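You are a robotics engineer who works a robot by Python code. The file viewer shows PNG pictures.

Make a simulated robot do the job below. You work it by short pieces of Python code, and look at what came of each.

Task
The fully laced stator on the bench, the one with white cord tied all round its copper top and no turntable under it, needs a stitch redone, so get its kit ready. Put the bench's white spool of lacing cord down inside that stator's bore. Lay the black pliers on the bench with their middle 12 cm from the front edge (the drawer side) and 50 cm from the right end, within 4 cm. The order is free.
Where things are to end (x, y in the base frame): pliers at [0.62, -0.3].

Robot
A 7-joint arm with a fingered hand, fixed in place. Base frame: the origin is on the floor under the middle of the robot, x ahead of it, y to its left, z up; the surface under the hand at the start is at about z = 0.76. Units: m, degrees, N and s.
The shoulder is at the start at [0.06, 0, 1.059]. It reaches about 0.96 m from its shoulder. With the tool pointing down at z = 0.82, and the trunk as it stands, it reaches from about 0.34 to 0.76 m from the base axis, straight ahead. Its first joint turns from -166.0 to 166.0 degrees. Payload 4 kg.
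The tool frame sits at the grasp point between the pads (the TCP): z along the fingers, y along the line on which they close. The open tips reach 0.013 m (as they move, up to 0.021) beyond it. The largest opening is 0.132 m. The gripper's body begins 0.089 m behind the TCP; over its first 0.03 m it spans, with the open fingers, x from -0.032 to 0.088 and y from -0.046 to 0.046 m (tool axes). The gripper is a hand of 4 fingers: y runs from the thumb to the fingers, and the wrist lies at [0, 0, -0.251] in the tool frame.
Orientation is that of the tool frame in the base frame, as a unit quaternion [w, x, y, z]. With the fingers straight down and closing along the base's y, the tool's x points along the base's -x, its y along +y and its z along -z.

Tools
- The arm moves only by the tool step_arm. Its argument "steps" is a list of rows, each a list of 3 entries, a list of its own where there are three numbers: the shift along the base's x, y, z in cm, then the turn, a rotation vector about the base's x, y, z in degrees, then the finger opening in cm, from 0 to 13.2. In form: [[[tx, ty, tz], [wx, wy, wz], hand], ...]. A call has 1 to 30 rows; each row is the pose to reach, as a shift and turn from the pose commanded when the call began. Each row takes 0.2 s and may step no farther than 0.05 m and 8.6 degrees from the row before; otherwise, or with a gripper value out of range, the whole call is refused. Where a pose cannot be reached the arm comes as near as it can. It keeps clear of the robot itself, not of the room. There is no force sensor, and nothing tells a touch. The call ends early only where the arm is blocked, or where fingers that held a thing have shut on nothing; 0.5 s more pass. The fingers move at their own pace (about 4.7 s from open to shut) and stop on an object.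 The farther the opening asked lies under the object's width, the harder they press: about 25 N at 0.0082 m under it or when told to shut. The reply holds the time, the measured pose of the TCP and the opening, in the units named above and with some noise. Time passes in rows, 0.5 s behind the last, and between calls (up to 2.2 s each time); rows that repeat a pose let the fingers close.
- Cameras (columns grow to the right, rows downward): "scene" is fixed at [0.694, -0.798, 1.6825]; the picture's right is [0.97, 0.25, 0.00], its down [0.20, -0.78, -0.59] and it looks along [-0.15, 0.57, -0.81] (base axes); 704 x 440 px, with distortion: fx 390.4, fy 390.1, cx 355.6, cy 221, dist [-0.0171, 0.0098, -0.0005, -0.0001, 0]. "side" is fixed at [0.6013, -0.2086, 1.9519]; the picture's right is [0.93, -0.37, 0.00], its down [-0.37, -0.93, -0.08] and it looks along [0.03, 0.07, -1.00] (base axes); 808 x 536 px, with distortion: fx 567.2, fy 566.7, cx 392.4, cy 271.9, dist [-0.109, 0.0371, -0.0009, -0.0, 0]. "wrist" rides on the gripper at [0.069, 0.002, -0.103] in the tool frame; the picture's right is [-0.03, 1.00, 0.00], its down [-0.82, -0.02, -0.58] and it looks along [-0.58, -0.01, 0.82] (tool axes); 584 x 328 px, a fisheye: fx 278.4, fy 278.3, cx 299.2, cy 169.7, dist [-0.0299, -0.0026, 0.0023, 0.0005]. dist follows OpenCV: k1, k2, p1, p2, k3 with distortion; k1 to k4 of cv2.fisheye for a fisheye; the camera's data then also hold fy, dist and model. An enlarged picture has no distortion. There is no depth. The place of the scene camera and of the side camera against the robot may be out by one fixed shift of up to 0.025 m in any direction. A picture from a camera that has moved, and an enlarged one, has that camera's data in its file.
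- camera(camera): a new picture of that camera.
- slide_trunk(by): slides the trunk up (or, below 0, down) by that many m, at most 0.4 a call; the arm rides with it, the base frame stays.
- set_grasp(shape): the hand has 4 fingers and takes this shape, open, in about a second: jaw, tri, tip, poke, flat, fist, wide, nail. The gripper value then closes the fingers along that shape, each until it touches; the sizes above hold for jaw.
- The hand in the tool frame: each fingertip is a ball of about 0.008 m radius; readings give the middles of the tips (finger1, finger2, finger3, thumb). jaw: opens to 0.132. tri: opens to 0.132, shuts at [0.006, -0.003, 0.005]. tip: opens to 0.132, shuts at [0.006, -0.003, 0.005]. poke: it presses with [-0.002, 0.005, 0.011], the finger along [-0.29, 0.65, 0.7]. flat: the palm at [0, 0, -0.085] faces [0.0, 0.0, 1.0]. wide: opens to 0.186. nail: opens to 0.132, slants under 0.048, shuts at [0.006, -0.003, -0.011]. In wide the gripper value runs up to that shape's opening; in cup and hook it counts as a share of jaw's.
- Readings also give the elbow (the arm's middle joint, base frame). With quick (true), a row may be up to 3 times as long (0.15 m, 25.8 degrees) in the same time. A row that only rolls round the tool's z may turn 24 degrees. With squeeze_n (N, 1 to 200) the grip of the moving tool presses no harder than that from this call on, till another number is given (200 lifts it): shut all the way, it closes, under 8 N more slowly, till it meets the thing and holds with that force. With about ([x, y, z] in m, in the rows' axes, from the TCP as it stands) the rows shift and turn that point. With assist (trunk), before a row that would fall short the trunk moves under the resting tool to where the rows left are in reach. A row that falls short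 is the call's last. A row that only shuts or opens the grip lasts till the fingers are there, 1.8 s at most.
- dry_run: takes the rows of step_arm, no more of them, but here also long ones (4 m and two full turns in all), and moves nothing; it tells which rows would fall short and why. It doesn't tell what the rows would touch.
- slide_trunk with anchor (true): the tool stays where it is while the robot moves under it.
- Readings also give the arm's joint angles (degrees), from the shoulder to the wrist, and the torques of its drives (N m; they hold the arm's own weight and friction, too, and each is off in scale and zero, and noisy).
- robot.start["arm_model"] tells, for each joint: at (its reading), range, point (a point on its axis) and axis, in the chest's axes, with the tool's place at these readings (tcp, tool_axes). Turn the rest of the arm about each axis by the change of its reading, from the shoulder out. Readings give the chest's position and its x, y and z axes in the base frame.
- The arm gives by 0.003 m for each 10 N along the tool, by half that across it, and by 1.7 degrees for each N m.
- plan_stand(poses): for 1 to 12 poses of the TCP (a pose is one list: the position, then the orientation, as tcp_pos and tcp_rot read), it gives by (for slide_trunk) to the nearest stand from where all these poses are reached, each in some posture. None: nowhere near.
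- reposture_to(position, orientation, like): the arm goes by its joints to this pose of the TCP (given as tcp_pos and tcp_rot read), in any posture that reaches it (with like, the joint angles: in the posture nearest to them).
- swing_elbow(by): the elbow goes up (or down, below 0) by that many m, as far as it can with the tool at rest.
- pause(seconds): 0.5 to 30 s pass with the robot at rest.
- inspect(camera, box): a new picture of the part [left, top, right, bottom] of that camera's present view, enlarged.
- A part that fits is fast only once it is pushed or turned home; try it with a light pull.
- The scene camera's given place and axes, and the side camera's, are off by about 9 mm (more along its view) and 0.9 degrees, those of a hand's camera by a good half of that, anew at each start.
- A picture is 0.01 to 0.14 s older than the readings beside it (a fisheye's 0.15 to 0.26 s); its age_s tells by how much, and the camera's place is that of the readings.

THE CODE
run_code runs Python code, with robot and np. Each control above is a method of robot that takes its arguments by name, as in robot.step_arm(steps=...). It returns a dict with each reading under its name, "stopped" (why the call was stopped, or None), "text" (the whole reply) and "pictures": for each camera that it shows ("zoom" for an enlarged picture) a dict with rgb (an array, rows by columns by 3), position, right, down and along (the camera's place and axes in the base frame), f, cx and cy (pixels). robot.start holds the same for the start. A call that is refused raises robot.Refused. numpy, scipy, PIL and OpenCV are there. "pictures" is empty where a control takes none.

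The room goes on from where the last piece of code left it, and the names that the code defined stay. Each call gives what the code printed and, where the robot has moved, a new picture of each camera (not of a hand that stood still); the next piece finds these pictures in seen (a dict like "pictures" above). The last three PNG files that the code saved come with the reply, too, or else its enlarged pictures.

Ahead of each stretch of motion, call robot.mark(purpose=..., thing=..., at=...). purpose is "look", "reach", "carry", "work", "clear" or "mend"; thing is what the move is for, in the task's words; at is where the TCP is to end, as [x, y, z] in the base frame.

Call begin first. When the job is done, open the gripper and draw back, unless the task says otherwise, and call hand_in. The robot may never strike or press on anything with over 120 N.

Request:
begin()

```text
The code runs in /workdir/runs/start0.
time_s: 0.0
tcp_pos: [0.5193, 0.0613, 1.1436]
tcp_rot: [0.0, -0.001, 1.0, 0.0]
width: 0.1321
shape: jaw
fingertips: [[0.0183, 0.0737, 0.0049], [-0.0187, 0.0742, 0.0051], [-0.0185, -0.0736, 0.0047], [0.0177, -0.0738, 0.0046]]
joint angles: [-7.3, 14.8, 0.5, 83.7, -0.1, 81.5, -82.2]
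joint torques: [-0.12, -12.66, 0.32, -7.19, 0.05, 0.04, 0.07]
elbow: [0.1893, 0.0176, 1.4063]
trunk travel left (down, up): [-0.504, 0.086]
chest position: [-0.0001, 0.0004, 1.0595]
chest axes: [[1.0, 0.0, -0.0002], [0.0, 1.0, 0.0], [0.0002, 0.0, 1.0]]
at 0 s; pictures: scene, wrist, side
```

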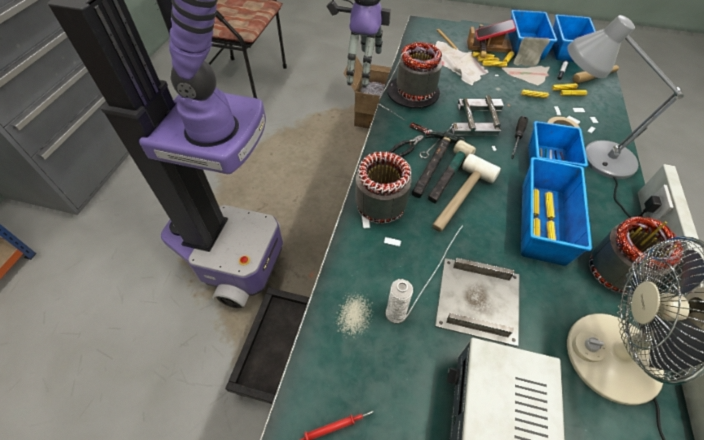

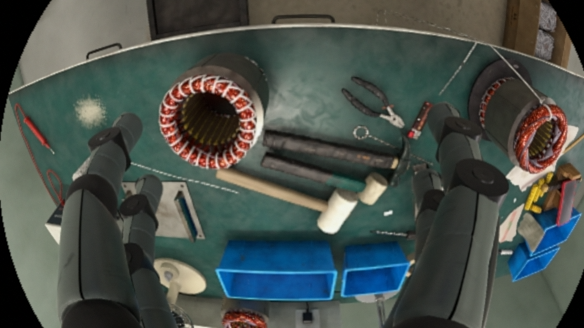

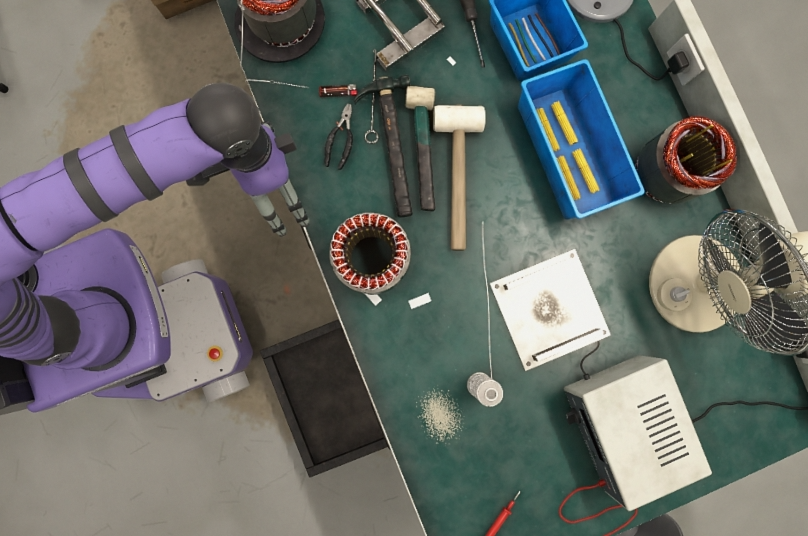

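```python
import numpy as np, cv2
from PIL import Image
s=robot.start
print({k:(v if k not in('pictures',) else None) for k,v in s.items()})
for k,p in s['pictures'].items():
    print(k,{a:b for a,b in p.items() if a!='rgb'})
Z={}
def zoom(name,cam,box):
    r=robot.inspect(camera=cam,box=box)
    p=r['pictures']['zoom']; Z[name]=p
    Image.fromarray(p['rgb']).save(name+'.png')
    print(name,p['rgb'].shape,{a:b for a,b in p.items() if a!='rgb'})
    return p
zoom('side_sp','side',[430,340,540,430])
zoom('side_st','side',[310,190,440,320])
zoom('side_pl','side',[300,75,410,185])
```

```text
{'stopped': None, 'text': 'time_s: 0.0\ntcp_pos: [0.5193, 0.0613, 1.1436]\ntcp_rot: [0.0, -0.001, 1.0, 0.0]\nwidth: 0.1321\nshape: jaw\nfingertips: [[0.0183, 0.0737, 0.0049], [-0.0187, 0.0742, 0.0051], [-0.0185, -0.0736, 0.0047], [0.0177, -0.0738, 0.0046]]\njoint angles: [-7.3, 14.8, 0.5, 83.7, -0.1, 81.5, -82.2]\njoint torques: [-0.12, -12.66, 0.32, -7.19, 0.05, 0.04, 0.07]\nelbow: [0.1893, 0.0176, 1.4063]\ntrunk travel left (down, up): [-0.504, 0.086]\nchest position: [-0.0001, 0.0004, 1.0595]\nchest axes: [[1.0, 0.0, -0.0002], [0.0, 1.0, 0.0], [0.0002, 0.0, 1.0]]', 'time_s': 0.0, 'tcp_pos': [0.5193, 0.0613, 1.1436], 'tcp_rot': [0.0, -0.001, 1.0, 0.0], 'width': 0.1321, 'shape': 'jaw', 'fingertips': [[0.0183, 0.0737, 0.0049], [-0.0187, 0.0742, 0.0051], [-0.0185, -0.0736, 0.0047], [0.0177, -0.0738, 0.0046]], 'joint angles': [-7.3, 14.8, 0.5, 83.7, -0.1, 81.5, -82.2], 'joint torques': [-0.12, -12.66, 0.32, -7.19, 0.05, 0.04, 0.07], 'elbow': [0.1893, 0.0176, 1.4063], 'trunk travel left (down, up)': [-0.504, 0.086], 'chest position': [-0.0001, 0.0004, 1.0595], 'chest axes': [[1.0, 0.0, -0.0002], [0.0, 1.0, 0.0], [0.0002, 0.0, 1.0]], 'pictures': None, 'arm_model': {'at': [-7.26, 14.76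, 0.48, 83.7, -0.13, 81.55, -82.25], 'range': [[-164.0, 164.0], [-84.0, 118.0], [-147.0, 147.0], [2.0, 147.0], [-164.0, 164.0], [-115.0, 115.0], [-172.0, 172.0]], 'point': [[0.0599, 0.0, -0.1654], [0.0598, -0.0001, 0.0002], [0.0878, 0.0035, 0.1075], [0.1891, 0.0167, 0.3481], [0.2982, 0.0315, 0.3697], [0.5184, 0.0615, 0.3367], [0.5184, 0.0615, 0.2667]], 'axis': [[0.0002, 0.0, -1.0], [-0.1265, 0.992, 0.0], [0.2525, 0.0322, 0.9671], [-0.1345, 0.9909, 0.0022], [0.9801, 0.1333, -0.1469], [-0.1348, 0.9909, 0.0], [0.0001, 0.0, -1.0]], 'slides': [False, False, False, False, False, False, False], 'tcp': [0.5184, 0.0614, 0.0853], 'tool_axes': [[-1.0, 0.0001, -0.0001], [0.0001, 1.0, 0.0], [0.0001, 0.0, -1.0]]}}
scene {'position': array([ 0.694 , -0.798 ,  1.6825]), 'right': array([0.9681, 0.2505, 0.    ]), 'down': array([ 0.2024, -0.7823, -0.5891]), 'along': array([-0.1476,  0.5704, -0.808 ]), 'f': 390.4, 'cx': 355.6, 'cy': 221.0, 'fy': 390.1, 'dist': array([-0.0171,  0.0098, -0.0005, -0.0001,  0.    ]), 'model': 'radial', 'age_s': 0.054}
wrist {'position': array([0.4514, 0.0641, 1.2474]), 'right': array([ 2.720e-02,  9.997e-01, -1.000e-04]), 'down': array([ 0.8154, -0.0222,  0.5784]), 'along': array([ 0.5782, -0.0159, -0.8158]), 'f': 278.4, 'cx': 299.2, 'cy': 169.7, 'fy': 278.3, 'dist': array([-0.0299, -0.0026,  0.0023,  0.0005]), 'model': 'fisheye', 'age_s': 0.172}
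side {'position': array([ 0.6013, -0.2086,  1.9519]), 'right': array([ 0.9298, -0.3682,  0.    ]), 'down': array([-0.367 , -0.9268, -0.0797]), 'along': array([ 0.0293,  0.0741, -0.9968]), 'f': 567.2, 'cx': 392.4, 'cy': 271.9, 'fy': 566.7, 'dist': array([-0.109 ,  0.0371, -0.0009, -0.    ,  0.    ]), 'model': 'radial', 'age_s': 0.059}
side_sp (539, 808, 3) {'position': array([ 0.6013, -0.2086,  1.9519]), 'right': array([ 0.9298, -0.3682,  0.    ]), 'down': array([-0.367 , -0.9268, -0.0797]), 'along': array([ 0.0293,  0.0741, -0.9968]), 'f': 3300.0, 'cx': -142.2, 'cy': -397.4, 'age_s': 0.059}
side_st (539, 808, 3) {'position': array([ 0.6013, -0.2086,  1.9519]), 'right': array([ 0.9298, -0.3682,  0.    ]), 'down': array([-0.367 , -0.9268, -0.0797]), 'along': array([ 0.0293,  0.0741, -0.9968]), 'f': 2338.9, 'cx': 476.1, 'cy': 339.3, 'age_s': 0.059}
side_pl (539, 808, 3) {'position': array([ 0.6013, -0.2086,  1.9519]), 'right': array([ 0.9298, -0.3682,  0.    ]), 'down': array([-0.367 , -0.9268, -0.0797]), 'along': array([ 0.0293,  0.0741, -0.9968]), 'f': 2708.5, 'cx': 585.4, 'cy': 954.8, 'age_s': 0.059}
at 0 s; pictures: side_sp.png, side_st.png, side_pl.png
```

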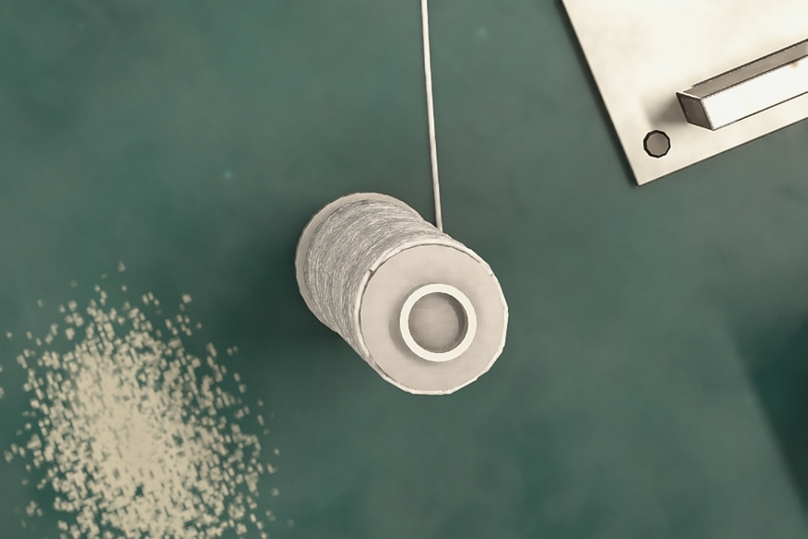

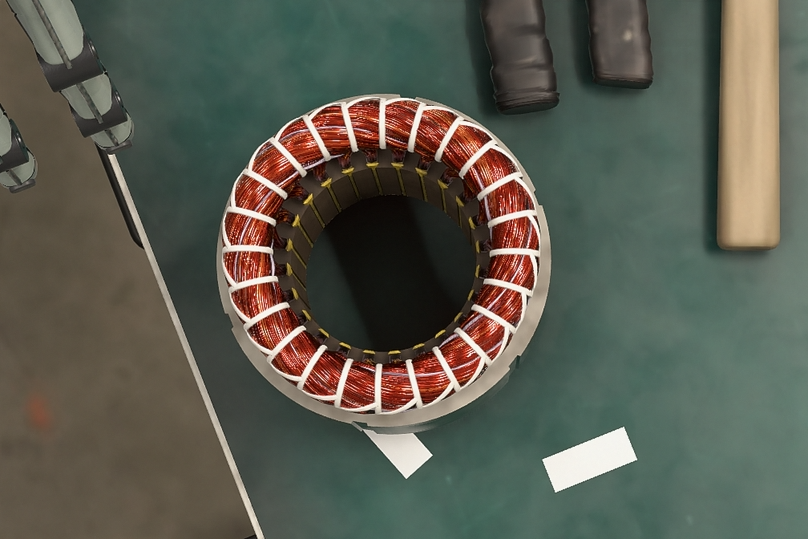

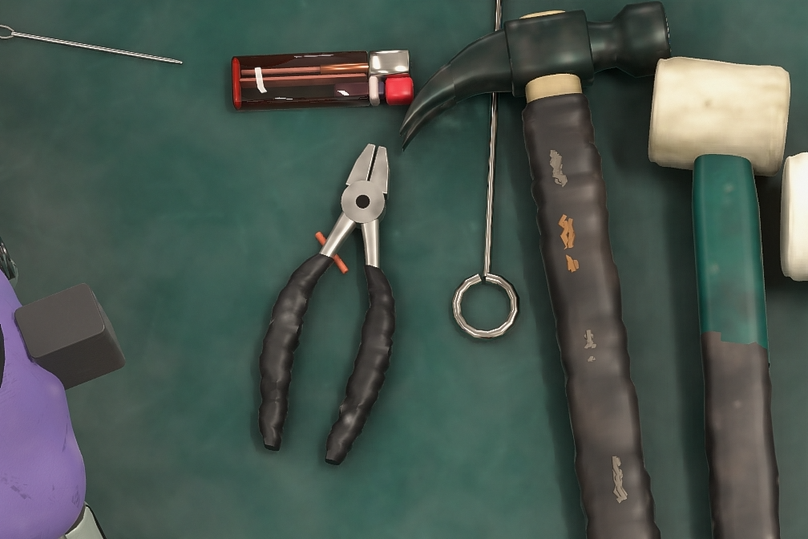

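```python
zoom('sc_sp','scene',[350,250,460,340])
zoom('sc_st','scene',[330,140,440,240])
zoom('sc_pl','scene',[380,110,470,175])
```

```text
sc_sp (442, 704, 3) {'position': array([ 0.694 , -0.798 ,  1.6825]), 'right': array([0.9681, 0.2505, 0.    ]), 'down': array([ 0.2024, -0.7823, -0.5891]), 'along': array([-0.1476,  0.5704, -0.808 ]), 'f': 1905.1, 'cx': 110.1, 'cy': -141.7, 'age_s': 0.054}
sc_st (442, 704, 3) {'position': array([ 0.694 , -0.798 ,  1.6825]), 'right': array([0.9681, 0.2505, 0.    ]), 'down': array([ 0.2024, -0.7823, -0.5891]), 'along': array([-0.1476,  0.5704, -0.808 ]), 'f': 1720.2, 'cx': 222.1, 'cy': 357.6, 'age_s': 0.054}
sc_pl (442, 704, 3) {'position': array([ 0.694 , -0.798 ,  1.6825]), 'right': array([0.9681, 0.2505, 0.    ]), 'down': array([ 0.2024, -0.7823, -0.5891]), 'along': array([-0.1476,  0.5704, -0.808 ]), 'f': 2639.5, 'cx': -118.4, 'cy': 752.7, 'age_s': 0.054}
at 0 s; pictures: sc_sp.png, sc_st.png, sc_pl.png
```

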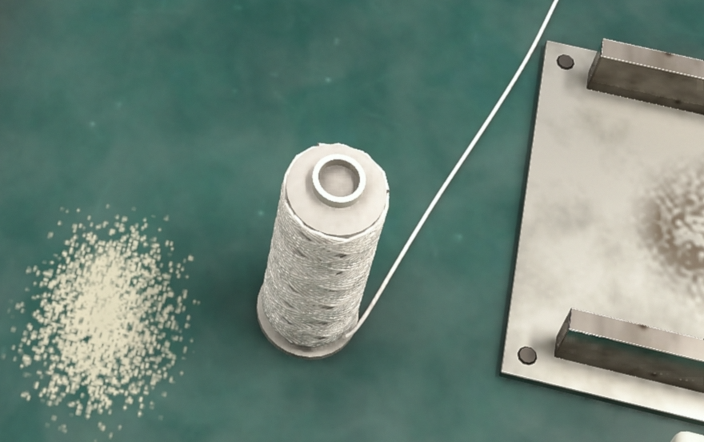

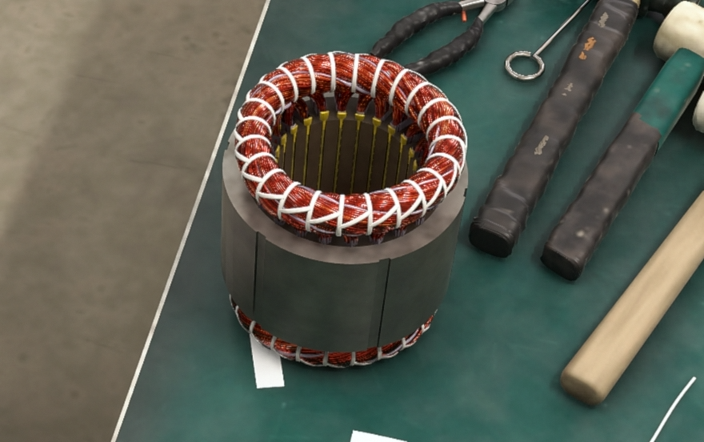

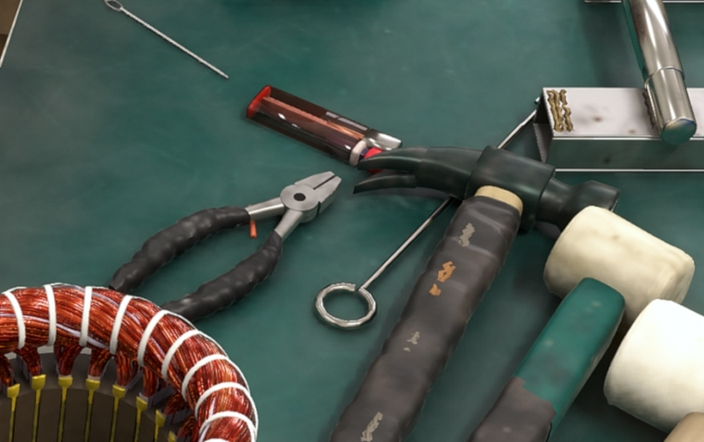

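```python
zoom('w_pl','wrist',[325,60,445,150])
zoom('w_st','wrist',[140,45,290,185])
zoom('side_all','side',[330,180,650,536])
```

```text
w_pl (584, 584, 3) {'position': array([0.4514, 0.0641, 1.2474]), 'right': array([ 2.720e-02,  9.997e-01, -1.000e-04]), 'down': array([ 0.8154, -0.0222,  0.5784]), 'along': array([ 0.5782, -0.0159, -0.8158]), 'f': 1097.2, 'cx': -102.4, 'cy': 589.2, 'age_s': 0.172}
w_st (584, 584, 3) {'position': array([0.4514, 0.0641, 1.2474]), 'right': array([ 2.720e-02,  9.997e-01, -1.000e-04]), 'down': array([ 0.8154, -0.0222,  0.5784]), 'along': array([ 0.5782, -0.0159, -0.8158]), 'f': 854.5, 'cx': 612.3, 'cy': 505.0, 'age_s': 0.172}
side_all (539, 808, 3) {'position': array([ 0.6013, -0.2086,  1.9519]), 'right': array([ 0.9298, -0.3682,  0.    ]), 'down': array([-0.367 , -0.9268, -0.0797]), 'along': array([ 0.0293,  0.0741, -0.9968]), 'f': 824.2, 'cx': 254.7, 'cy': 136.7, 'age_s': 0.059}
at 0 s; pictures: w_pl.png, w_st.png, side_all.png
```

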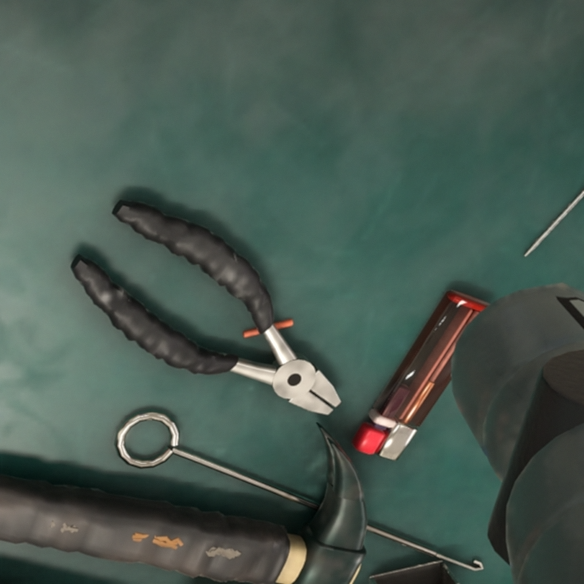

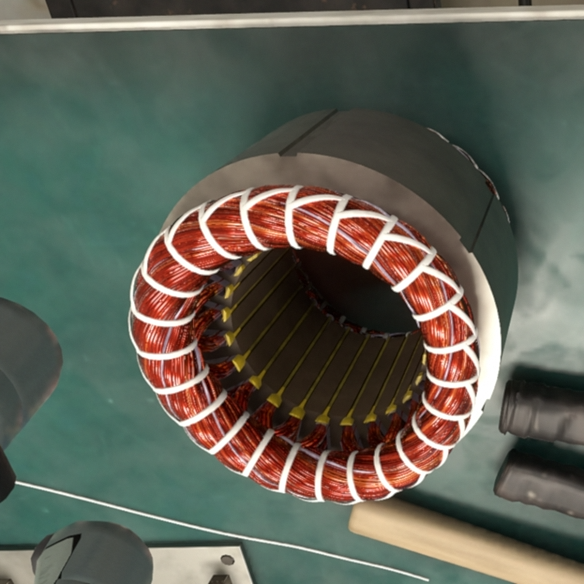

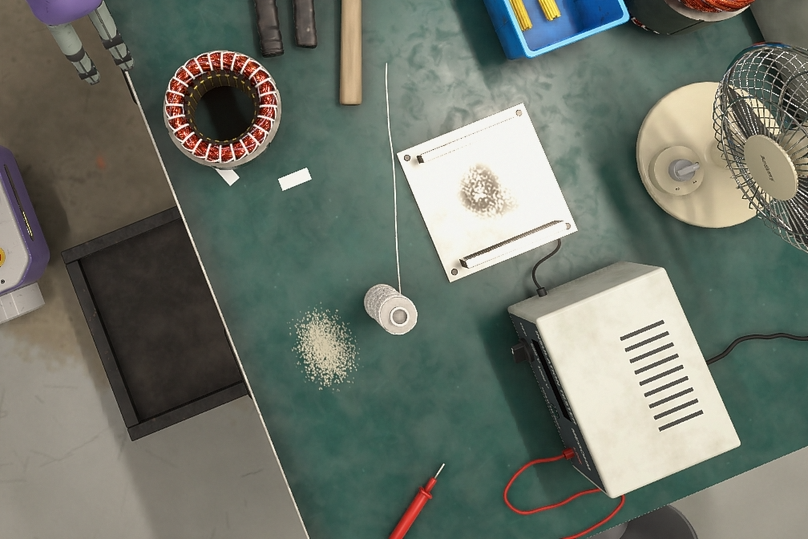

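```python
from scipy.spatial.transform import Rotation as Rot
def ray(p,uv):
    uv=np.array(uv,float).reshape(-1,1,2)
    K=np.array([[p['f'],0,p['cx']],[0,p.get('fy',p['f']),p['cy']],[0,0,1]])
    if p.get('model')=='fisheye': n=cv2.fisheye.undistortPoints(uv,K,np.array(p['dist']))
    elif p.get('model')=='radial': n=cv2.undistortPoints(uv,K,np.array(p['dist']))
    else: n=cv2.undistortPoints(uv,K,None)
    n=n.reshape(-1,2)
    d=n[:,:1]*np.array(p['right'])+n[:,1:]*np.array(p['down'])+np.array(p['along'])
    return d/np.linalg.norm(d,axis=1,keepdims=True)
def onz(p,uv,z):
    d=ray(p,uv);o=np.array(p['position'])
    return (o+d*((z-o[2])/d[:,2:3])).squeeze()
def proj(p,X):
    X=np.array(X,float).reshape(-1,3)-np.array(p['position'])
    c=X@np.array([p['right'],p['down'],p['along']]).T
    K=np.array([[p['f'],0,p['cx']],[0,p.get('fy',p['f']),p['cy']],[0,0,1]])
    if p.get('model')=='fisheye': uv,_=cv2.fisheye.projectPoints(c.reshape(-1,1,3),np.zeros(3),np.zeros(3),K,np.array(p['dist']))
    else: uv,_=cv2.projectPoints(c,np.zeros(3),np.zeros(3),K,np.array(p['dist']) if 'dist' in p else None)
    return uv.reshape(-1,2).squeeze()
def tri(obs):
    A=np.zeros((3,3));b=np.zeros(3)
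    for p,uv in obs:
        d=ray(p,uv)[0];M=np.eye(3)-np.outer(d,d);A+=M;b+=M@np.array(p['position'])
    X=np.linalg.solve(A,b)
    res=[np.linalg.norm(np.cross(X-np.array(p['position']),ray(p,uv)[0])) for p,uv in obs]
    return X,np.round(res,4)
def Rq(q): return Rot.from_quat([q[1],q[2],q[3],q[0]])
P0=s['pictures']
tips=np.array(s['tcp_pos'])+Rq(s['tcp_rot']).apply(np.array(s['fingertips']))
print(tips)
print(proj(P0['side'],tips),proj(P0['scene'],tips))
zoom('side_h','side',[245,160,335,250])
zoom('sc_h','scene',[325,15,405,100])
print(proj(Z['side_h'],tips),proj(Z['sc_h'],tips))
print('pivot',tri([(Z['side_pl'],(362,201)),(Z['sc_pl'],(299,197)),(Z['w_pl'],(294,380))]))
print('pivot',tri([(Z['side_pl'],(362,201)),(Z['sc_pl'],(299,197))]))
print('pivot',tri([(Z['side_pl'],(362,201)),(Z['w_pl'],(294,380))]))
print('pivot',tri([(Z['sc_pl'],(299,197)),(Z['w_pl'],(294,380))]))
print('sp top',tri([(Z['side_sp'],(438,322)),(Z['sc_sp'],(339,178))]))
```

```text
[[ 0.50085264  0.13496325  1.1387    ]
 [ 0.53785156  0.13553725  1.1385    ]
 [ 0.53794716 -0.01226285  1.1389    ]
 [ 0.50174764 -0.01253525  1.139     ]]
[[244.756784   126.43519935]
 [267.7658519  117.05157746]
 [302.34613752 207.47118123]
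 [279.28881315 216.73284352]] [[373.7829204   46.43393035]
 [387.9451457   48.36312088]
 [375.17979712  81.51935357]
 [360.12369505  79.24785067]]
side_h (539, 808, 3) {'position': array([ 0.6013, -0.2086,  1.9519]), 'right': array([ 0.9298, -0.3682,  0.    ]), 'down': array([-0.367 , -0.9268, -0.0797]), 'along': array([ 0.0293,  0.0741, -0.9968]), 'f': 3348.1, 'cx': 1013.5, 'cy': 667.9, 'age_s': 0.059}
sc_h (442, 704, 3) {'position': array([ 0.694 , -0.798 ,  1.6825]), 'right': array([0.9681, 0.2505, 0.    ]), 'down': array([ 0.2024, -0.7823, -0.5891]), 'along': array([-0.1476,  0.5704, -0.808 ]), 'f': 2012.4, 'cx': 303.3, 'cy': 1066.4, 'age_s': 0.054}
[[ 129.78566833 -203.12402536]
 [ 268.37484331 -258.2932657 ]
 [ 479.82855774  285.86542634]
 [ 342.36144997  340.43081076]] [[397.3162565  163.69742853]
 [470.51399928 173.66157219]
 [404.42853453 345.75612771]
 [326.68556687 334.01034221]]
pivot (array([0.65873235, 0.22812639, 0.78598057]), array([0.0086, 0.0154, 0.0112]))
pivot (array([0.65600648, 0.22413892, 0.78267678]), array([0.0111, 0.0111]))
pivot (array([0.66695497, 0.23236443, 0.78389122]), array([0.0062, 0.0062]))
pivot (array([0.65404495, 0.22889197, 0.78785027]), array([0.0127, 0.0127]))
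sp top (array([ 0.70575616, -0.40478826,  0.92613425]), array([0.0097, 0.0097]))
at 0 s; pictures: side_h.png, sc_h.png
```

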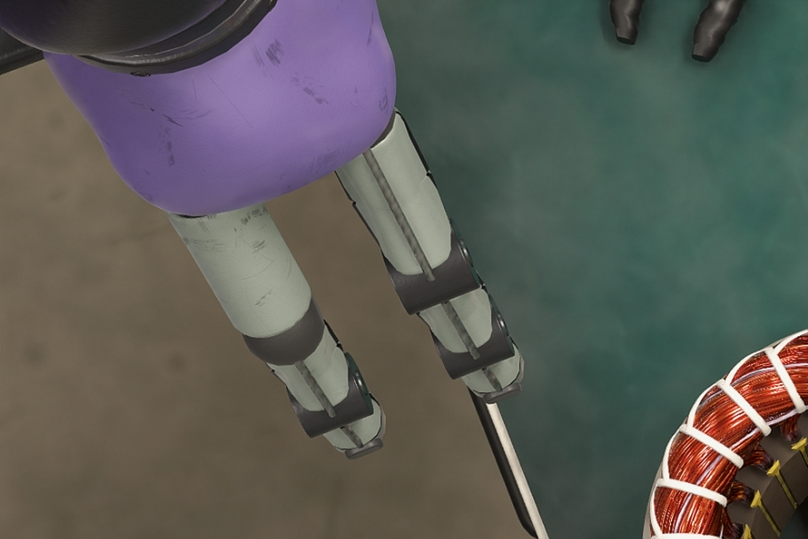

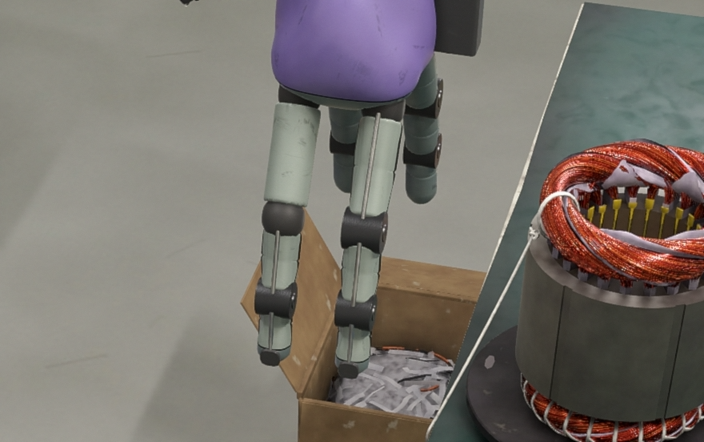

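```python
zoom('w_l','wrist',[10,70,160,240])
zoom('w_m','wrist',[120,140,270,290])
zoom('w_r','wrist',[310,150,450,310])
```

```text
w_l (584, 584, 3) {'position': array([0.4514, 0.0641, 1.2474]), 'right': array([ 2.720e-02,  9.997e-01, -1.000e-04]), 'down': array([ 0.8154, -0.0222,  0.5784]), 'along': array([ 0.5782, -0.0159, -0.8158]), 'f': 223.0, 'cx': 478.1, 'cy': 478.1, 'age_s': 0.172}
w_m (584, 584, 3) {'position': array([0.4514, 0.0641, 1.2474]), 'right': array([ 2.720e-02,  9.997e-01, -1.000e-04]), 'down': array([ 0.8154, -0.0222,  0.5784]), 'along': array([ 0.5782, -0.0159, -0.8158]), 'f': 797.0, 'cx': 668.1, 'cy': 118.0, 'age_s': 0.172}
w_r (584, 584, 3) {'position': array([0.4514, 0.0641, 1.2474]), 'right': array([ 2.720e-02,  9.997e-01, -1.000e-04]), 'down': array([ 0.8154, -0.0222,  0.5784]), 'along': array([ 0.5782, -0.0159, -0.8158]), 'f': 813.1, 'cx': -2.7, 'cy': 64.6, 'age_s': 0.172}
at 0 s; pictures: w_l.png, w_m.png, w_r.png
```

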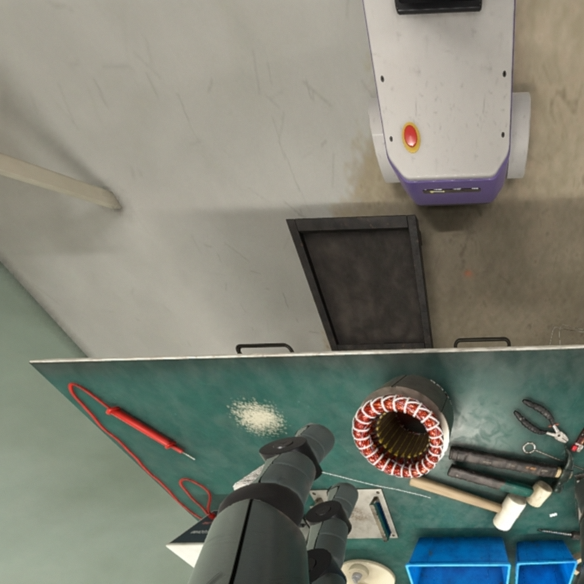

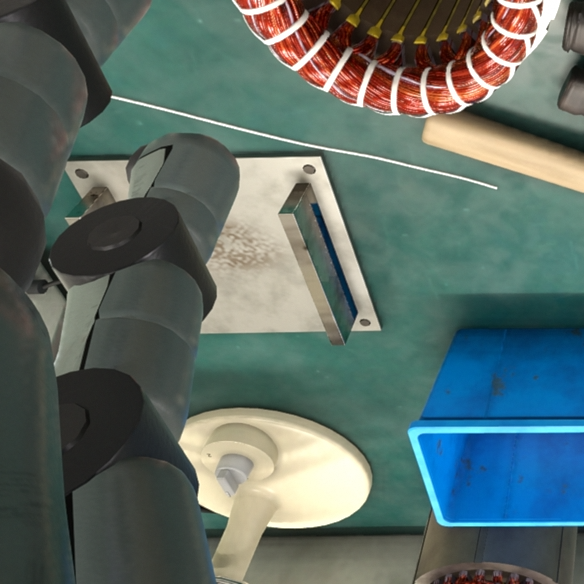

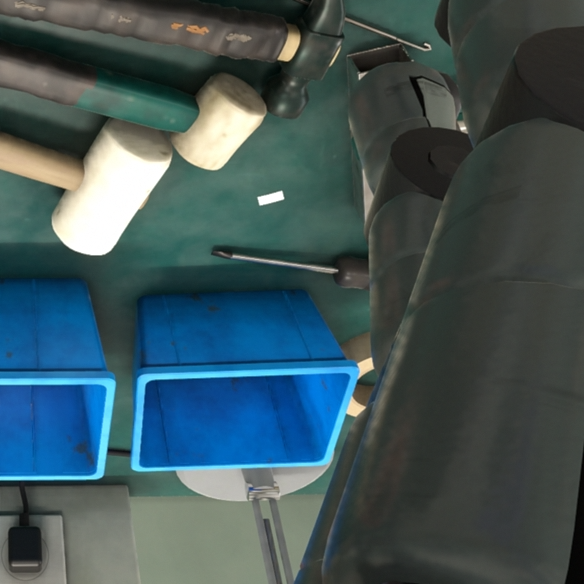

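```python
zoom('side_pt','side',[470,230,630,380])
zoom('sc_pt','scene',[420,215,540,355])
zoom('sc_b','scene',[470,105,610,270])
```

```text
side_pt (539, 808, 3) {'position': array([ 0.6013, -0.2086,  1.9519]), 'right': array([ 0.9298, -0.3682,  0.    ]), 'down': array([-0.367 , -0.9268, -0.0797]), 'along': array([ 0.0293,  0.0741, -0.9968]), 'f': 1990.3, 'cx': -159.2, 'cy': 149.6, 'age_s': 0.059}
sc_pt (442, 704, 3) {'position': array([ 0.694 , -0.798 ,  1.6825]), 'right': array([0.9681, 0.2505, 0.    ]), 'down': array([ 0.2024, -0.7823, -0.5891]), 'along': array([-0.1476,  0.5704, -0.808 ]), 'f': 1224.0, 'cx': -39.7, 'cy': 18.6, 'age_s': 0.054}
sc_b (442, 704, 3) {'position': array([ 0.694 , -0.798 ,  1.6825]), 'right': array([0.9681, 0.2505, 0.    ]), 'down': array([ 0.2024, -0.7823, -0.5891]), 'along': array([-0.1476,  0.5704, -0.808 ]), 'f': 1037.4, 'cx': -140.4, 'cy': 310.1, 'age_s': 0.054}
at 0 s; pictures: side_pt.png, sc_pt.png, sc_b.png
```

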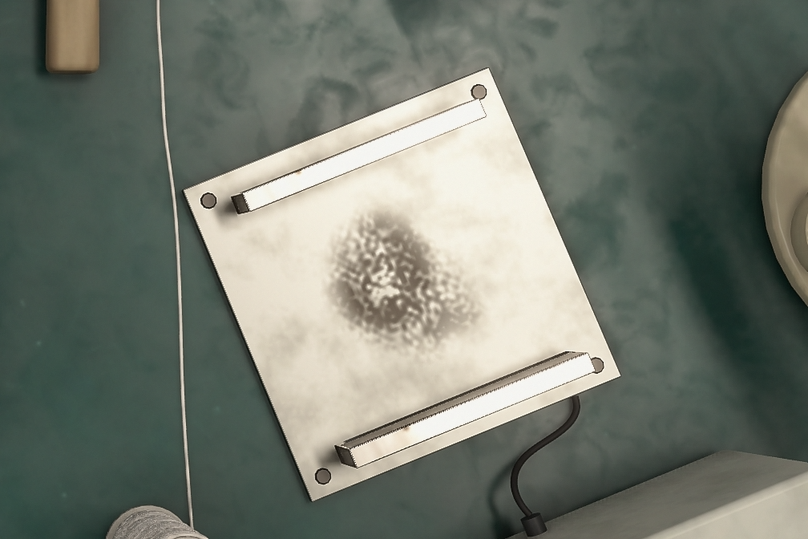

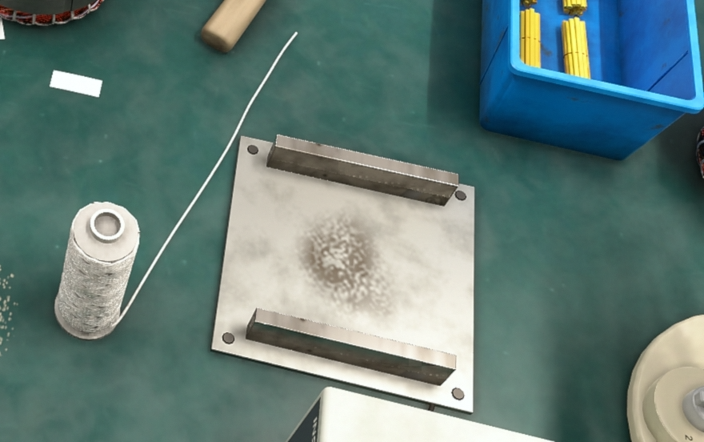

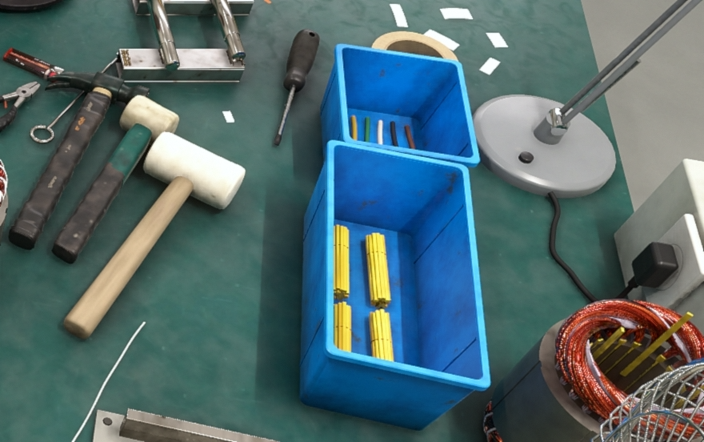

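```python
zoom('side_b','side',[420,10,660,230])
zoom('side_pr','side',[390,440,560,536])
zoom('sc_pr','scene',[255,370,395,440])
```

```text
side_b (539, 808, 3) {'position': array([ 0.6013, -0.2086,  1.9519]), 'right': array([ 0.9298, -0.3682,  0.    ]), 'down': array([-0.367 , -0.9268, -0.0797]), 'along': array([ 0.0293,  0.0741, -0.9968]), 'f': 1319.5, 'cx': 46.7, 'cy': 636.1, 'age_s': 0.059}
side_pr (539, 808, 3) {'position': array([ 0.6013, -0.2086,  1.9519]), 'right': array([ 0.9298, -0.3682,  0.    ]), 'down': array([-0.367 , -0.9268, -0.0797]), 'along': array([ 0.0293,  0.0741, -0.9968]), 'f': 2608.7, 'cx': 11.3, 'cy': -750.5, 'age_s': 0.059}
sc_pr (442, 704, 3) {'position': array([ 0.694 , -0.798 ,  1.6825]), 'right': array([0.9681, 0.2505, 0.    ]), 'down': array([ 0.2024, -0.7823, -0.5891]), 'along': array([-0.1476,  0.5704, -0.808 ]), 'f': 1951.3, 'cx': 505.7, 'cy': -686.2, 'age_s': 0.054}
at 0 s; pictures: side_b.png, side_pr.png, sc_pr.png
```

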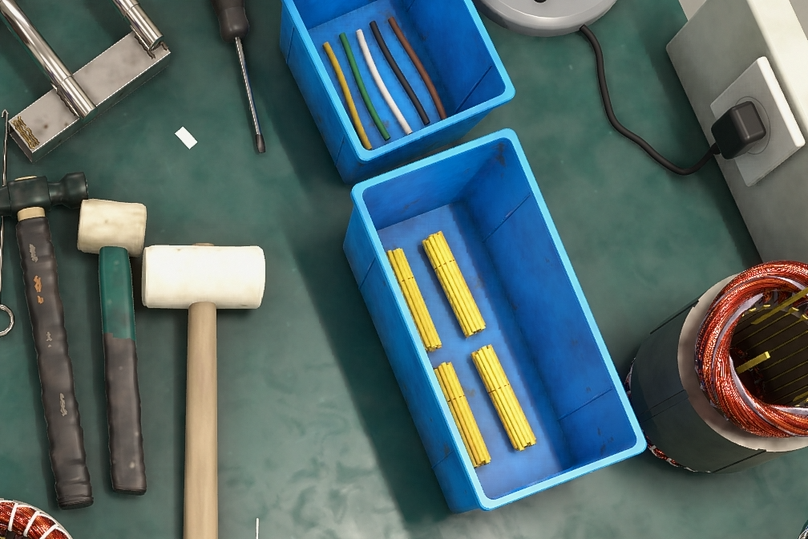

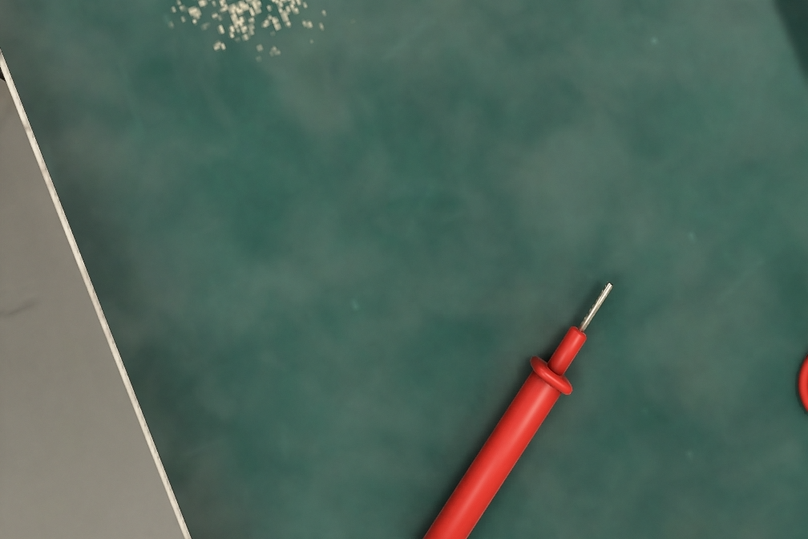

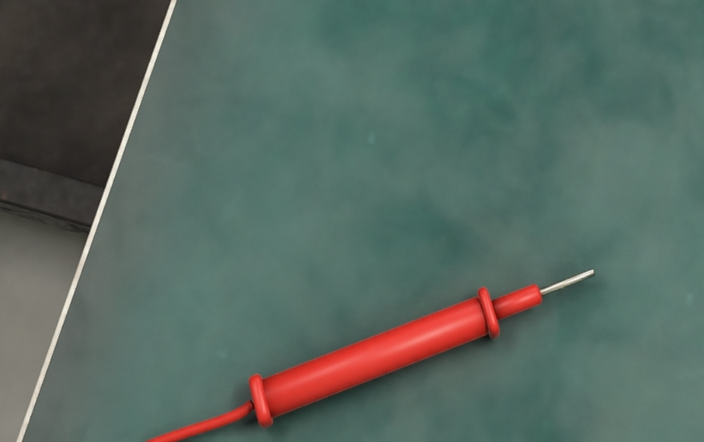

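```python
from scipy.optimize import least_squares
np.set_printoptions(precision=4,suppress=True,linewidth=150)
TOOL={}  # picture name -> (tcp pos, rot)
for n in Z:
    if n.startswith('w_'): TOOL[n]=(np.array(s['tcp_pos']),Rq(s['tcp_rot']))
for n,c in (('w_0','wrist'),('side_0','side'),('sc_0','scene')): Z[n]=P0[c]
TOOL['w_0']=TOOL['w_pl']
F={
'pivot':[('side_pl',362,201),('sc_pl',299,197),('w_pl',294,380)],
'ring':[('side_pl',485.5,306),('sc_pl',345,305),('w_pl',147,439)],
'needle':[('side_pl',182,62),('sc_pl',228,77),('w_pl',526,255)],
'h1':[('side_pl',272,447),('w_pl',117,210)],
'h2':[('side_pl',333,461),('w_pl',77,263)],
'sptop':[('side_sp',438,322),('sc_sp',339,178)],
'b1':[('side_sp',656,144),('sc_sp',527,355),('w_m',81,173)],
'b2':[('side_pt',208,201),('sc_sp',565,62),('w_m',309,169)],
'b3':[('side_pt',479,92),('sc_pt',460,195),('w_m',365,323)],
'b4':[('side_pt',596,365),('sc_pt',458,394)],
'cord':[('side_b',257,518),('sc_st',695,378),('w_m',497,188)],
'pa1':[('side_st',407,479),('sc_st',257,388)],
'pa2':[('side_st',432,456),('sc_st',284,386)],
'pa3':[('side_st',542,460),('sc_st',353,431)],
'pa4':[('side_b',185.5,137.5),('sc_b',228,117),('w_r',271,198.5)],
'sd':[('side_b',261,152),('sc_b',276,145),('w_r',212,251)],
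'probe':[('side_pr',610,284),('sc_pr',594,272),('w_l',195,459)],
'spk':[('side_pr',355,305),('sc_pr',371,139)],
'estop':[('side_0',214.5,353),('sc_0',244,259),('w_l',410,135)],
}
ONT=['pa1','pa2','pa3','pa4','spk']
KN=[('side_h',497,372,tips[2],.002),('side_h',358,427,tips[3],.002),('sc_h',351,358,tips[2],.002),('sc_h',273,346,tips[3],.002),('sc_h',421,188,tips[1],.002),('sc_h',348,178,tips[0],.002)]
def fix(n,x=None):
    x=CAL if x is None else x
    p=dict(Z[n])
    if n.startswith('w_'):
        R=TOOL[n][1]; t=R.apply(x[12:15]); r=Rot.from_rotvec(R.apply(x[15:18]))
    elif n.startswith('side'): t=x[0:3]+x[18:21]; r=Rot.from_rotvec(x[3:6])
    else: t=x[6:9]+x[18:21]; r=Rot.from_rotvec(x[9:12])
    p['position']=np.array(p['position'])+t
    for k in('right','down','along'): p[k]=r.apply(np.array(p[k]))
    return p
def err(p,u,v,X):
    d=ray(p,(u,v))[0]; w=X-p['position']; return w-d*(w@d)
def solve():
    global CAL,PT,ZT
    names=list(F)
    X0=[tri([(Z[n],(u,v)) for n,u,v in F[k]])[0] for k in names]
    def res(x):
        c={}
        def g(n):
            if n not in c:c[n]=fix(n,x)
            return c[n]
        r=[x[0:3]/.007,x[3:6]/.01,x[6:9]/.007,x[9:12]/.01,x[12:15]/.0035,x[15:18]/.006,x[18:21]/.012,[(x[21]-.76)/.008]]
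        for i,k in enumerate(names):
            X=x[22+3*i:25+3*i]
            for n,u,v in F[k]:
                p=g(n); sg=np.linalg.norm(X-p['position'])*1.0/p['f']+.0003
                r.append(err(p,u,v,X)/sg)
            if k in ONT: r.append([(X[2]-x[21]-.0003)/.0007])
        for n,u,v,X,sg in KN: r.append(err(g(n),u,v,X)/sg)
        return np.concatenate(r)
    o=least_squares(res,np.r_[np.zeros(21),.76,np.ravel(X0)],x_scale=.01)
    CAL=o.x[:22];ZT=CAL[21];PT={k:o.x[22+3*i:25+3*i] for i,k in enumerate(names)}
    sd=np.sqrt(np.diag(np.linalg.inv(o.jac.T@o.jac)))
    print('cost',o.cost,'cal',CAL[:21].reshape(-1,3),'ZT',ZT,sd[21])
    for i,k in enumerate(names): print(k,PT[k],sd[22+3*i:25+3*i],[round(np.linalg.norm(err(fix(n),u,v,PT[k]))*1000,1) for n,u,v in F[k]])
    print([round(np.linalg.norm(err(fix(n),u,v,X))*1000,1) for n,u,v,X,sg in KN])
solve()
print('edge',onz(fix('side_pr'),[(0,57),(187,538)],ZT),onz(fix('side_st'),[(112,160),(259,538)],ZT),onz(fix('w_l'),[(30,362),(583,346)],ZT))
print('right end',onz(fix('side_all'),[(807,447),(600,531)],ZT))
```

```text
cost 7.530747886598329 cal [[-0.0001  0.0072  0.0004]
 [ 0.0013  0.0056 -0.0052]
 [ 0.0029 -0.0034 -0.0003]
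 [ 0.006  -0.0108 -0.0056]
 [-0.0027  0.0048  0.0032]
 [-0.0037  0.0008 -0.0037]
 [ 0.0082  0.0112  0.0005]] ZT 0.7656674561662685 0.0043178219487955295
pivot [0.6712 0.248  0.7772] [0.0025 0.0038 0.0047] [np.float64(0.3), np.float64(0.2), np.float64(0.2)]
ring [0.7049 0.1858 0.7686] [0.0027 0.0033 0.0046] [np.float64(0.2), np.float64(0.1), np.float64(0.3)]
needle [0.6197 0.3429 0.7665] [0.0025 0.0049 0.0053] [np.float64(0.4), np.float64(0.2), np.float64(0.4)]
h1 [0.5931 0.16   0.7744] [0.0022 0.0032 0.0058] [np.float64(0.2), np.float64(0.2)]
h2 [0.616  0.1448 0.7723] [0.0022 0.003  0.0055] [np.float64(0.1), np.float64(0.1)]
sptop [ 0.7179 -0.3866  0.9141] [0.0028 0.0037 0.0036] [np.float64(0.0), np.float64(0.0)]
b1 [ 0.8283 -0.3849  0.772 ] [0.0038 0.004  0.0047] [np.float64(0.0), np.float64(0.2), np.float64(0.4)]
b2 [ 0.8287 -0.2108  0.7719] [0.0035 0.003  0.0045] [np.float64(0.0), np.float64(0.0), np.float64(0.0)]
b3 [ 1.003  -0.211   0.7721] [0.0049 0.0034 0.0049] [np.float64(0.2), np.float64(0.6), np.float64(0.4)]
b4 [ 1.0031 -0.3853  0.7712] [0.0051 0.0043 0.0054] [np.float64(0.1), np.float64(0.2)]
cord [ 0.8556 -0.0726  0.7665] [0.0037 0.0027 0.0046] [np.float64(0.5), np.float64(0.2), np.float64(0.2)]
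pa1 [ 0.579  -0.1534  0.766 ] [0.0022 0.0025 0.0043] [np.float64(0.1), np.float64(0.2)]
pa2 [ 0.5953 -0.1473  0.766 ] [0.0022 0.0025 0.0043] [np.float64(0.2), np.float64(0.2)]
pa3 [ 0.6462 -0.1701  0.7659] [0.0024 0.0026 0.0043] [np.float64(0.1), np.float64(0.2)]
pa4 [0.9315 0.2825 0.766 ] [0.0045 0.0044 0.0044] [np.float64(0.3), np.float64(1.0), np.float64(0.6)]
sd [0.9901 0.2418 0.7692] [0.005  0.0043 0.005 ] [np.float64(0.5), np.float64(0.5), np.float64(0.2)]
probe [ 0.7119 -0.6213  0.7756] [0.0037 0.0057 0.0052] [np.float64(0.3), np.float64(0.3), np.float64(1.1)]
spk [ 0.6044 -0.5914  0.766 ] [0.0033 0.0054 0.0044] [np.float64(0.1), np.float64(0.1)]
estop [ 0.0666 -0.0914  0.2741] [0.0073 0.0048 0.0144] [np.float64(1.2), np.float64(0.8), np.float64(1.9)]
[np.float64(1.5), np.float64(1.1), np.float64(1.1), np.float64(1.1), np.float64(0.1), np.float64(0.2)]
edge [[ 0.4987 -0.4336  0.7657]
 [ 0.4979 -0.6561  0.7657]] [[ 0.4993  0.0547  0.7657]
 [ 0.4985 -0.1531  0.7657]] [[ 0.499  -0.7861  0.7657]
 [ 0.4977  0.2642  0.7657]]
right end [[ 1.192  -0.7927  0.7657]
 [ 0.8781 -0.7895  0.7657]]
at 0 s; pictures: none, as the robot has not moved
```

```python
def circ(obs,c0,r0):
    def res(x):
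        r=[]
        for n,pts in obs:
            Q=onz(fix(n),pts,x[2]).reshape(-1,3); r+=list(np.hypot(Q[:,0]-x[0],Q[:,1]-x[1])-x[3])
        return np.array(r)
    o=least_squares(res,np.r_[c0,r0]); return o.x,np.abs(o.fun).max()
def meas():
    print('spool shoulder',circ([('side_sp',[(508,312),(490,368),(440,394),(390,380),(357,320),(375,265),(430,238),(488,265)]),('sc_sp',[(282,190),(295,157),(330,143),(370,157),(389,190),(372,226),(335,240),(298,224)])],[.718,-.387,.9],.025))
    print('spool tube',circ([('side_sp',[(476,322),(438,361),(400,322),(438,284)]),('sc_sp',[(312,178),(339,154),(366,180),(339,203)])],[.718,-.387,.9],.012))
    print('spool base',circ([('side_sp',[(295,262),(305,226),(335,200),(370,192),(302,298)]),('sc_sp',[(257,305),(265,335),(290,354),(320,357),(348,340)])],[.718,-.387,.77],.025))
    print('stator core top outer',circ([('side_st',[(217,270),(551,260),(270,385),(330,417),(450,412),(530,335),(380,94)]),('sc_st',[(223,170),(237,215),(290,252),(340,263),(420,247),(455,217)]),('w_st',[(240,160),(330,157),(420,198),(490,290),(500,350),(190,190)])],[.59,-.06,.89],.075))
    print('stator bore',circ([('side_st',[(380,168),(440,187),(474,250),(460,315),(380,352),(320,328),(291,260),(320,190)]),('sc_st',[(325,116),(360,117),(393,133),(290,133)]),('w_st',[(299,410),(345,417),(392,405),(258,378),(232,320),(237,275)])],[.59,-.06,.89],.04))
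    print('stator copper outer',circ([('side_st',[(222,260),(380,98),(539,250),(380,414),(270,360),(495,365),(270,140),(490,138)]),('sc_st',[(235,140),(467,150),(345,52),(270,75),(430,82)]),('w_st',[(130,310),(180,430),(310,500),(420,480),(160,235)])],[.59,-.06,.91],.07))
    print('pliers',onz(fix('side_pl'),[(377,146),(362,201),(272,447),(333,461),(260,370),(275,310),(300,268),(393,300),(391,350),(372,405),(260,420)],ZT+.008))
    print('sleeve',onz(fix('side_pl'),[(318,234),(346,272)],ZT+.002))
    print('ring',onz(fix('side_pl'),[(453,306),(405,148),(560,380)],ZT+.002))
    print('powder',onz(fix('side_sp'),[(135,440),(20,440),(260,440),(135,300)],ZT))
meas()
```

```text
spool shoulder (array([ 0.7178, -0.3867,  0.9018,  0.024 ]), np.float64(0.0010997843228957409))
spool tube (array([ 0.7179, -0.3868,  0.914 ,  0.0119]), np.float64(0.00018590756199317673))
spool base (array([ 0.7174, -0.3867,  0.7671,  0.0255]), np.float64(0.00022480680797037564))
stator core top outer (array([ 0.6092, -0.0602,  0.8867,  0.0764]), np.float64(0.0012631863801264437))
stator bore (array([ 0.6088, -0.0599,  0.8902,  0.0425]), np.float64(0.0014832034255139875))
stator copper outer (array([ 0.6099, -0.0607,  0.918 ,  0.0706]), np.float64(0.0017593056245223532))
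pliers [[0.6868 0.2705 0.7737]
 [0.6713 0.2495 0.7737]
 [0.5932 0.1604 0.7737]
 [0.616  0.1444 0.7737]
 [0.6009 0.1948 0.7737]
 [0.6171 0.2177 0.7737]
 [0.6344 0.2314 0.7737]
 [0.6675 0.2023 0.7737]
 [0.6583 0.1815 0.7737]
 [0.6413 0.1614 0.7737]
 [0.5927 0.1737 0.7737]]
sleeve [[0.6477 0.245  0.7677]
 [0.653  0.2241 0.7677]]
ring [[0.6917 0.1916 0.7677]
 [0.6985 0.2673 0.7677]
 [0.7235 0.1423 0.7677]]
powder [[ 0.6182 -0.4128  0.7657]
 [ 0.5805 -0.3977  0.7657]
 [ 0.6592 -0.4292  0.7657]
 [ 0.6367 -0.3676  0.7657]]
at 0 s; pictures: none, as the robot has not moved
```

```python
def crop(n,box,k,out=None,pts=None):
    im=Image.fromarray(Z[n]['rgb']).crop(box); im=im.resize((im.width*k,im.height*k),Image.BICUBIC)
    a=np.array(im)
    if pts is not None:
        for u,v in np.reshape(pts,(-1,2)): cv2.circle(a,(int((u+.5-box[0])*k),int((v+.5-box[1])*k)),1,(0,255,255),-1)
    Image.fromarray(a).save((out or n)+'.png')
zoom('sc_sp2','scene',[375,270,427,330]); crop('sc_sp2',(250,40,460,250),4)
zoom('sc_st2','scene',[350,145,418,228]); crop('sc_st2',(180,10,520,430),2)
def mkrot(yaw,tilt=0,az=None):
    R=Rot.from_euler('z',yaw,degrees=True)*Rq([0,0,1,0])
    az=yaw if az is None else az
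    ax=np.array([np.sin(np.radians(az)),-np.cos(np.radians(az)),0])
    return Rot.from_rotvec(ax*np.radians(tilt))*R
CP=np.array(s['tcp_pos']);CR=Rq([0,0,1,0])
def row(p,R,w): return [list(map(float,(np.array(p)-CP)*100)),list(map(float,(R*CR.inv()).as_rotvec(degrees=True))),float(w)]
az=np.degrees(np.arctan2(-.3867,.7177-.06));print(az)
for t in (12,14,15,16,18):
    R=mkrot(az,t); p=np.array([.7177,-.3867,.89])-R.apply([0,0,.012])
    print(t,R.apply([0,0,1]),robot.dry_run(steps=[row([.62,-.3,.98],mkrot(0),7),row(p,R,7)])['text'])
```

```text
sc_sp2 (442, 704, 3) {'position': array([ 0.694 , -0.798 ,  1.6825]), 'right': array([0.9681, 0.2505, 0.    ]), 'down': array([ 0.2024, -0.7823, -0.5891]), 'along': array([-0.1476,  0.5704, -0.808 ]), 'f': 2857.7, 'cx': 19.2, 'cy': -359.1, 'age_s': 0.054}
sc_st2 (442, 704, 3) {'position': array([ 0.694 , -0.798 ,  1.6825]), 'right': array([0.9681, 0.2505, 0.    ]), 'down': array([ 0.2024, -0.7823, -0.5891]), 'along': array([-0.1476,  0.5704, -0.808 ]), 'f': 2073.7, 'cx': 201.0, 'cy': 404.1, 'age_s': 0.054}
-30.45374148416473
12 [ 0.1792 -0.1054 -0.9781] would fall short: row 2 (row 2: the arm is stretched; short by 0.019 m and 4.0 degrees; no clear posture reaches the last pose from here; it does with the tool turned by [-8.0, -13.0, 0.0] degrees about the base axes; with assist the robot looks for a place from which the rows are in reach)
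fingertips at the last pose, as now bent (base frame): [[0.738, -0.313, 0.894], [0.768, -0.331, 0.901], [0.693, -0.458, 0.901], [0.663, -0.441, 0.894]]
14 [ 0.2085 -0.1226 -0.9703] every row is in reach
fingertips at the last pose, as now bent (base frame): [[0.738, -0.313, 0.893], [0.768, -0.331, 0.902], [0.693, -0.458, 0.902], [0.663, -0.441, 0.893]]
15 [ 0.2231 -0.1312 -0.9659] every row is in reach
fingertips at the last pose, as now bent (base frame): [[0.738, -0.313, 0.893], [0.768, -0.331, 0.902], [0.693, -0.458, 0.902], [0.663, -0.441, 0.893]]
16 [ 0.2376 -0.1397 -0.9613] every row is in reach
fingertips at the last pose, as now bent (base frame): [[0.738, -0.313, 0.892], [0.768, -0.33, 0.902], [0.693, -0.458, 0.902], [0.663, -0.441, 0.892]]
18 [ 0.2664 -0.1566 -0.9511] every row is in reach
fingertips at the last pose, as now bent (base frame): [[0.738, -0.313, 0.892], [0.767, -0.33, 0.903], [0.692, -0.458, 0.903], [0.663, -0.44, 0.892]]
at 0 s; pictures: scene, wrist, side, sc_sp2.png, sc_st2.png
```

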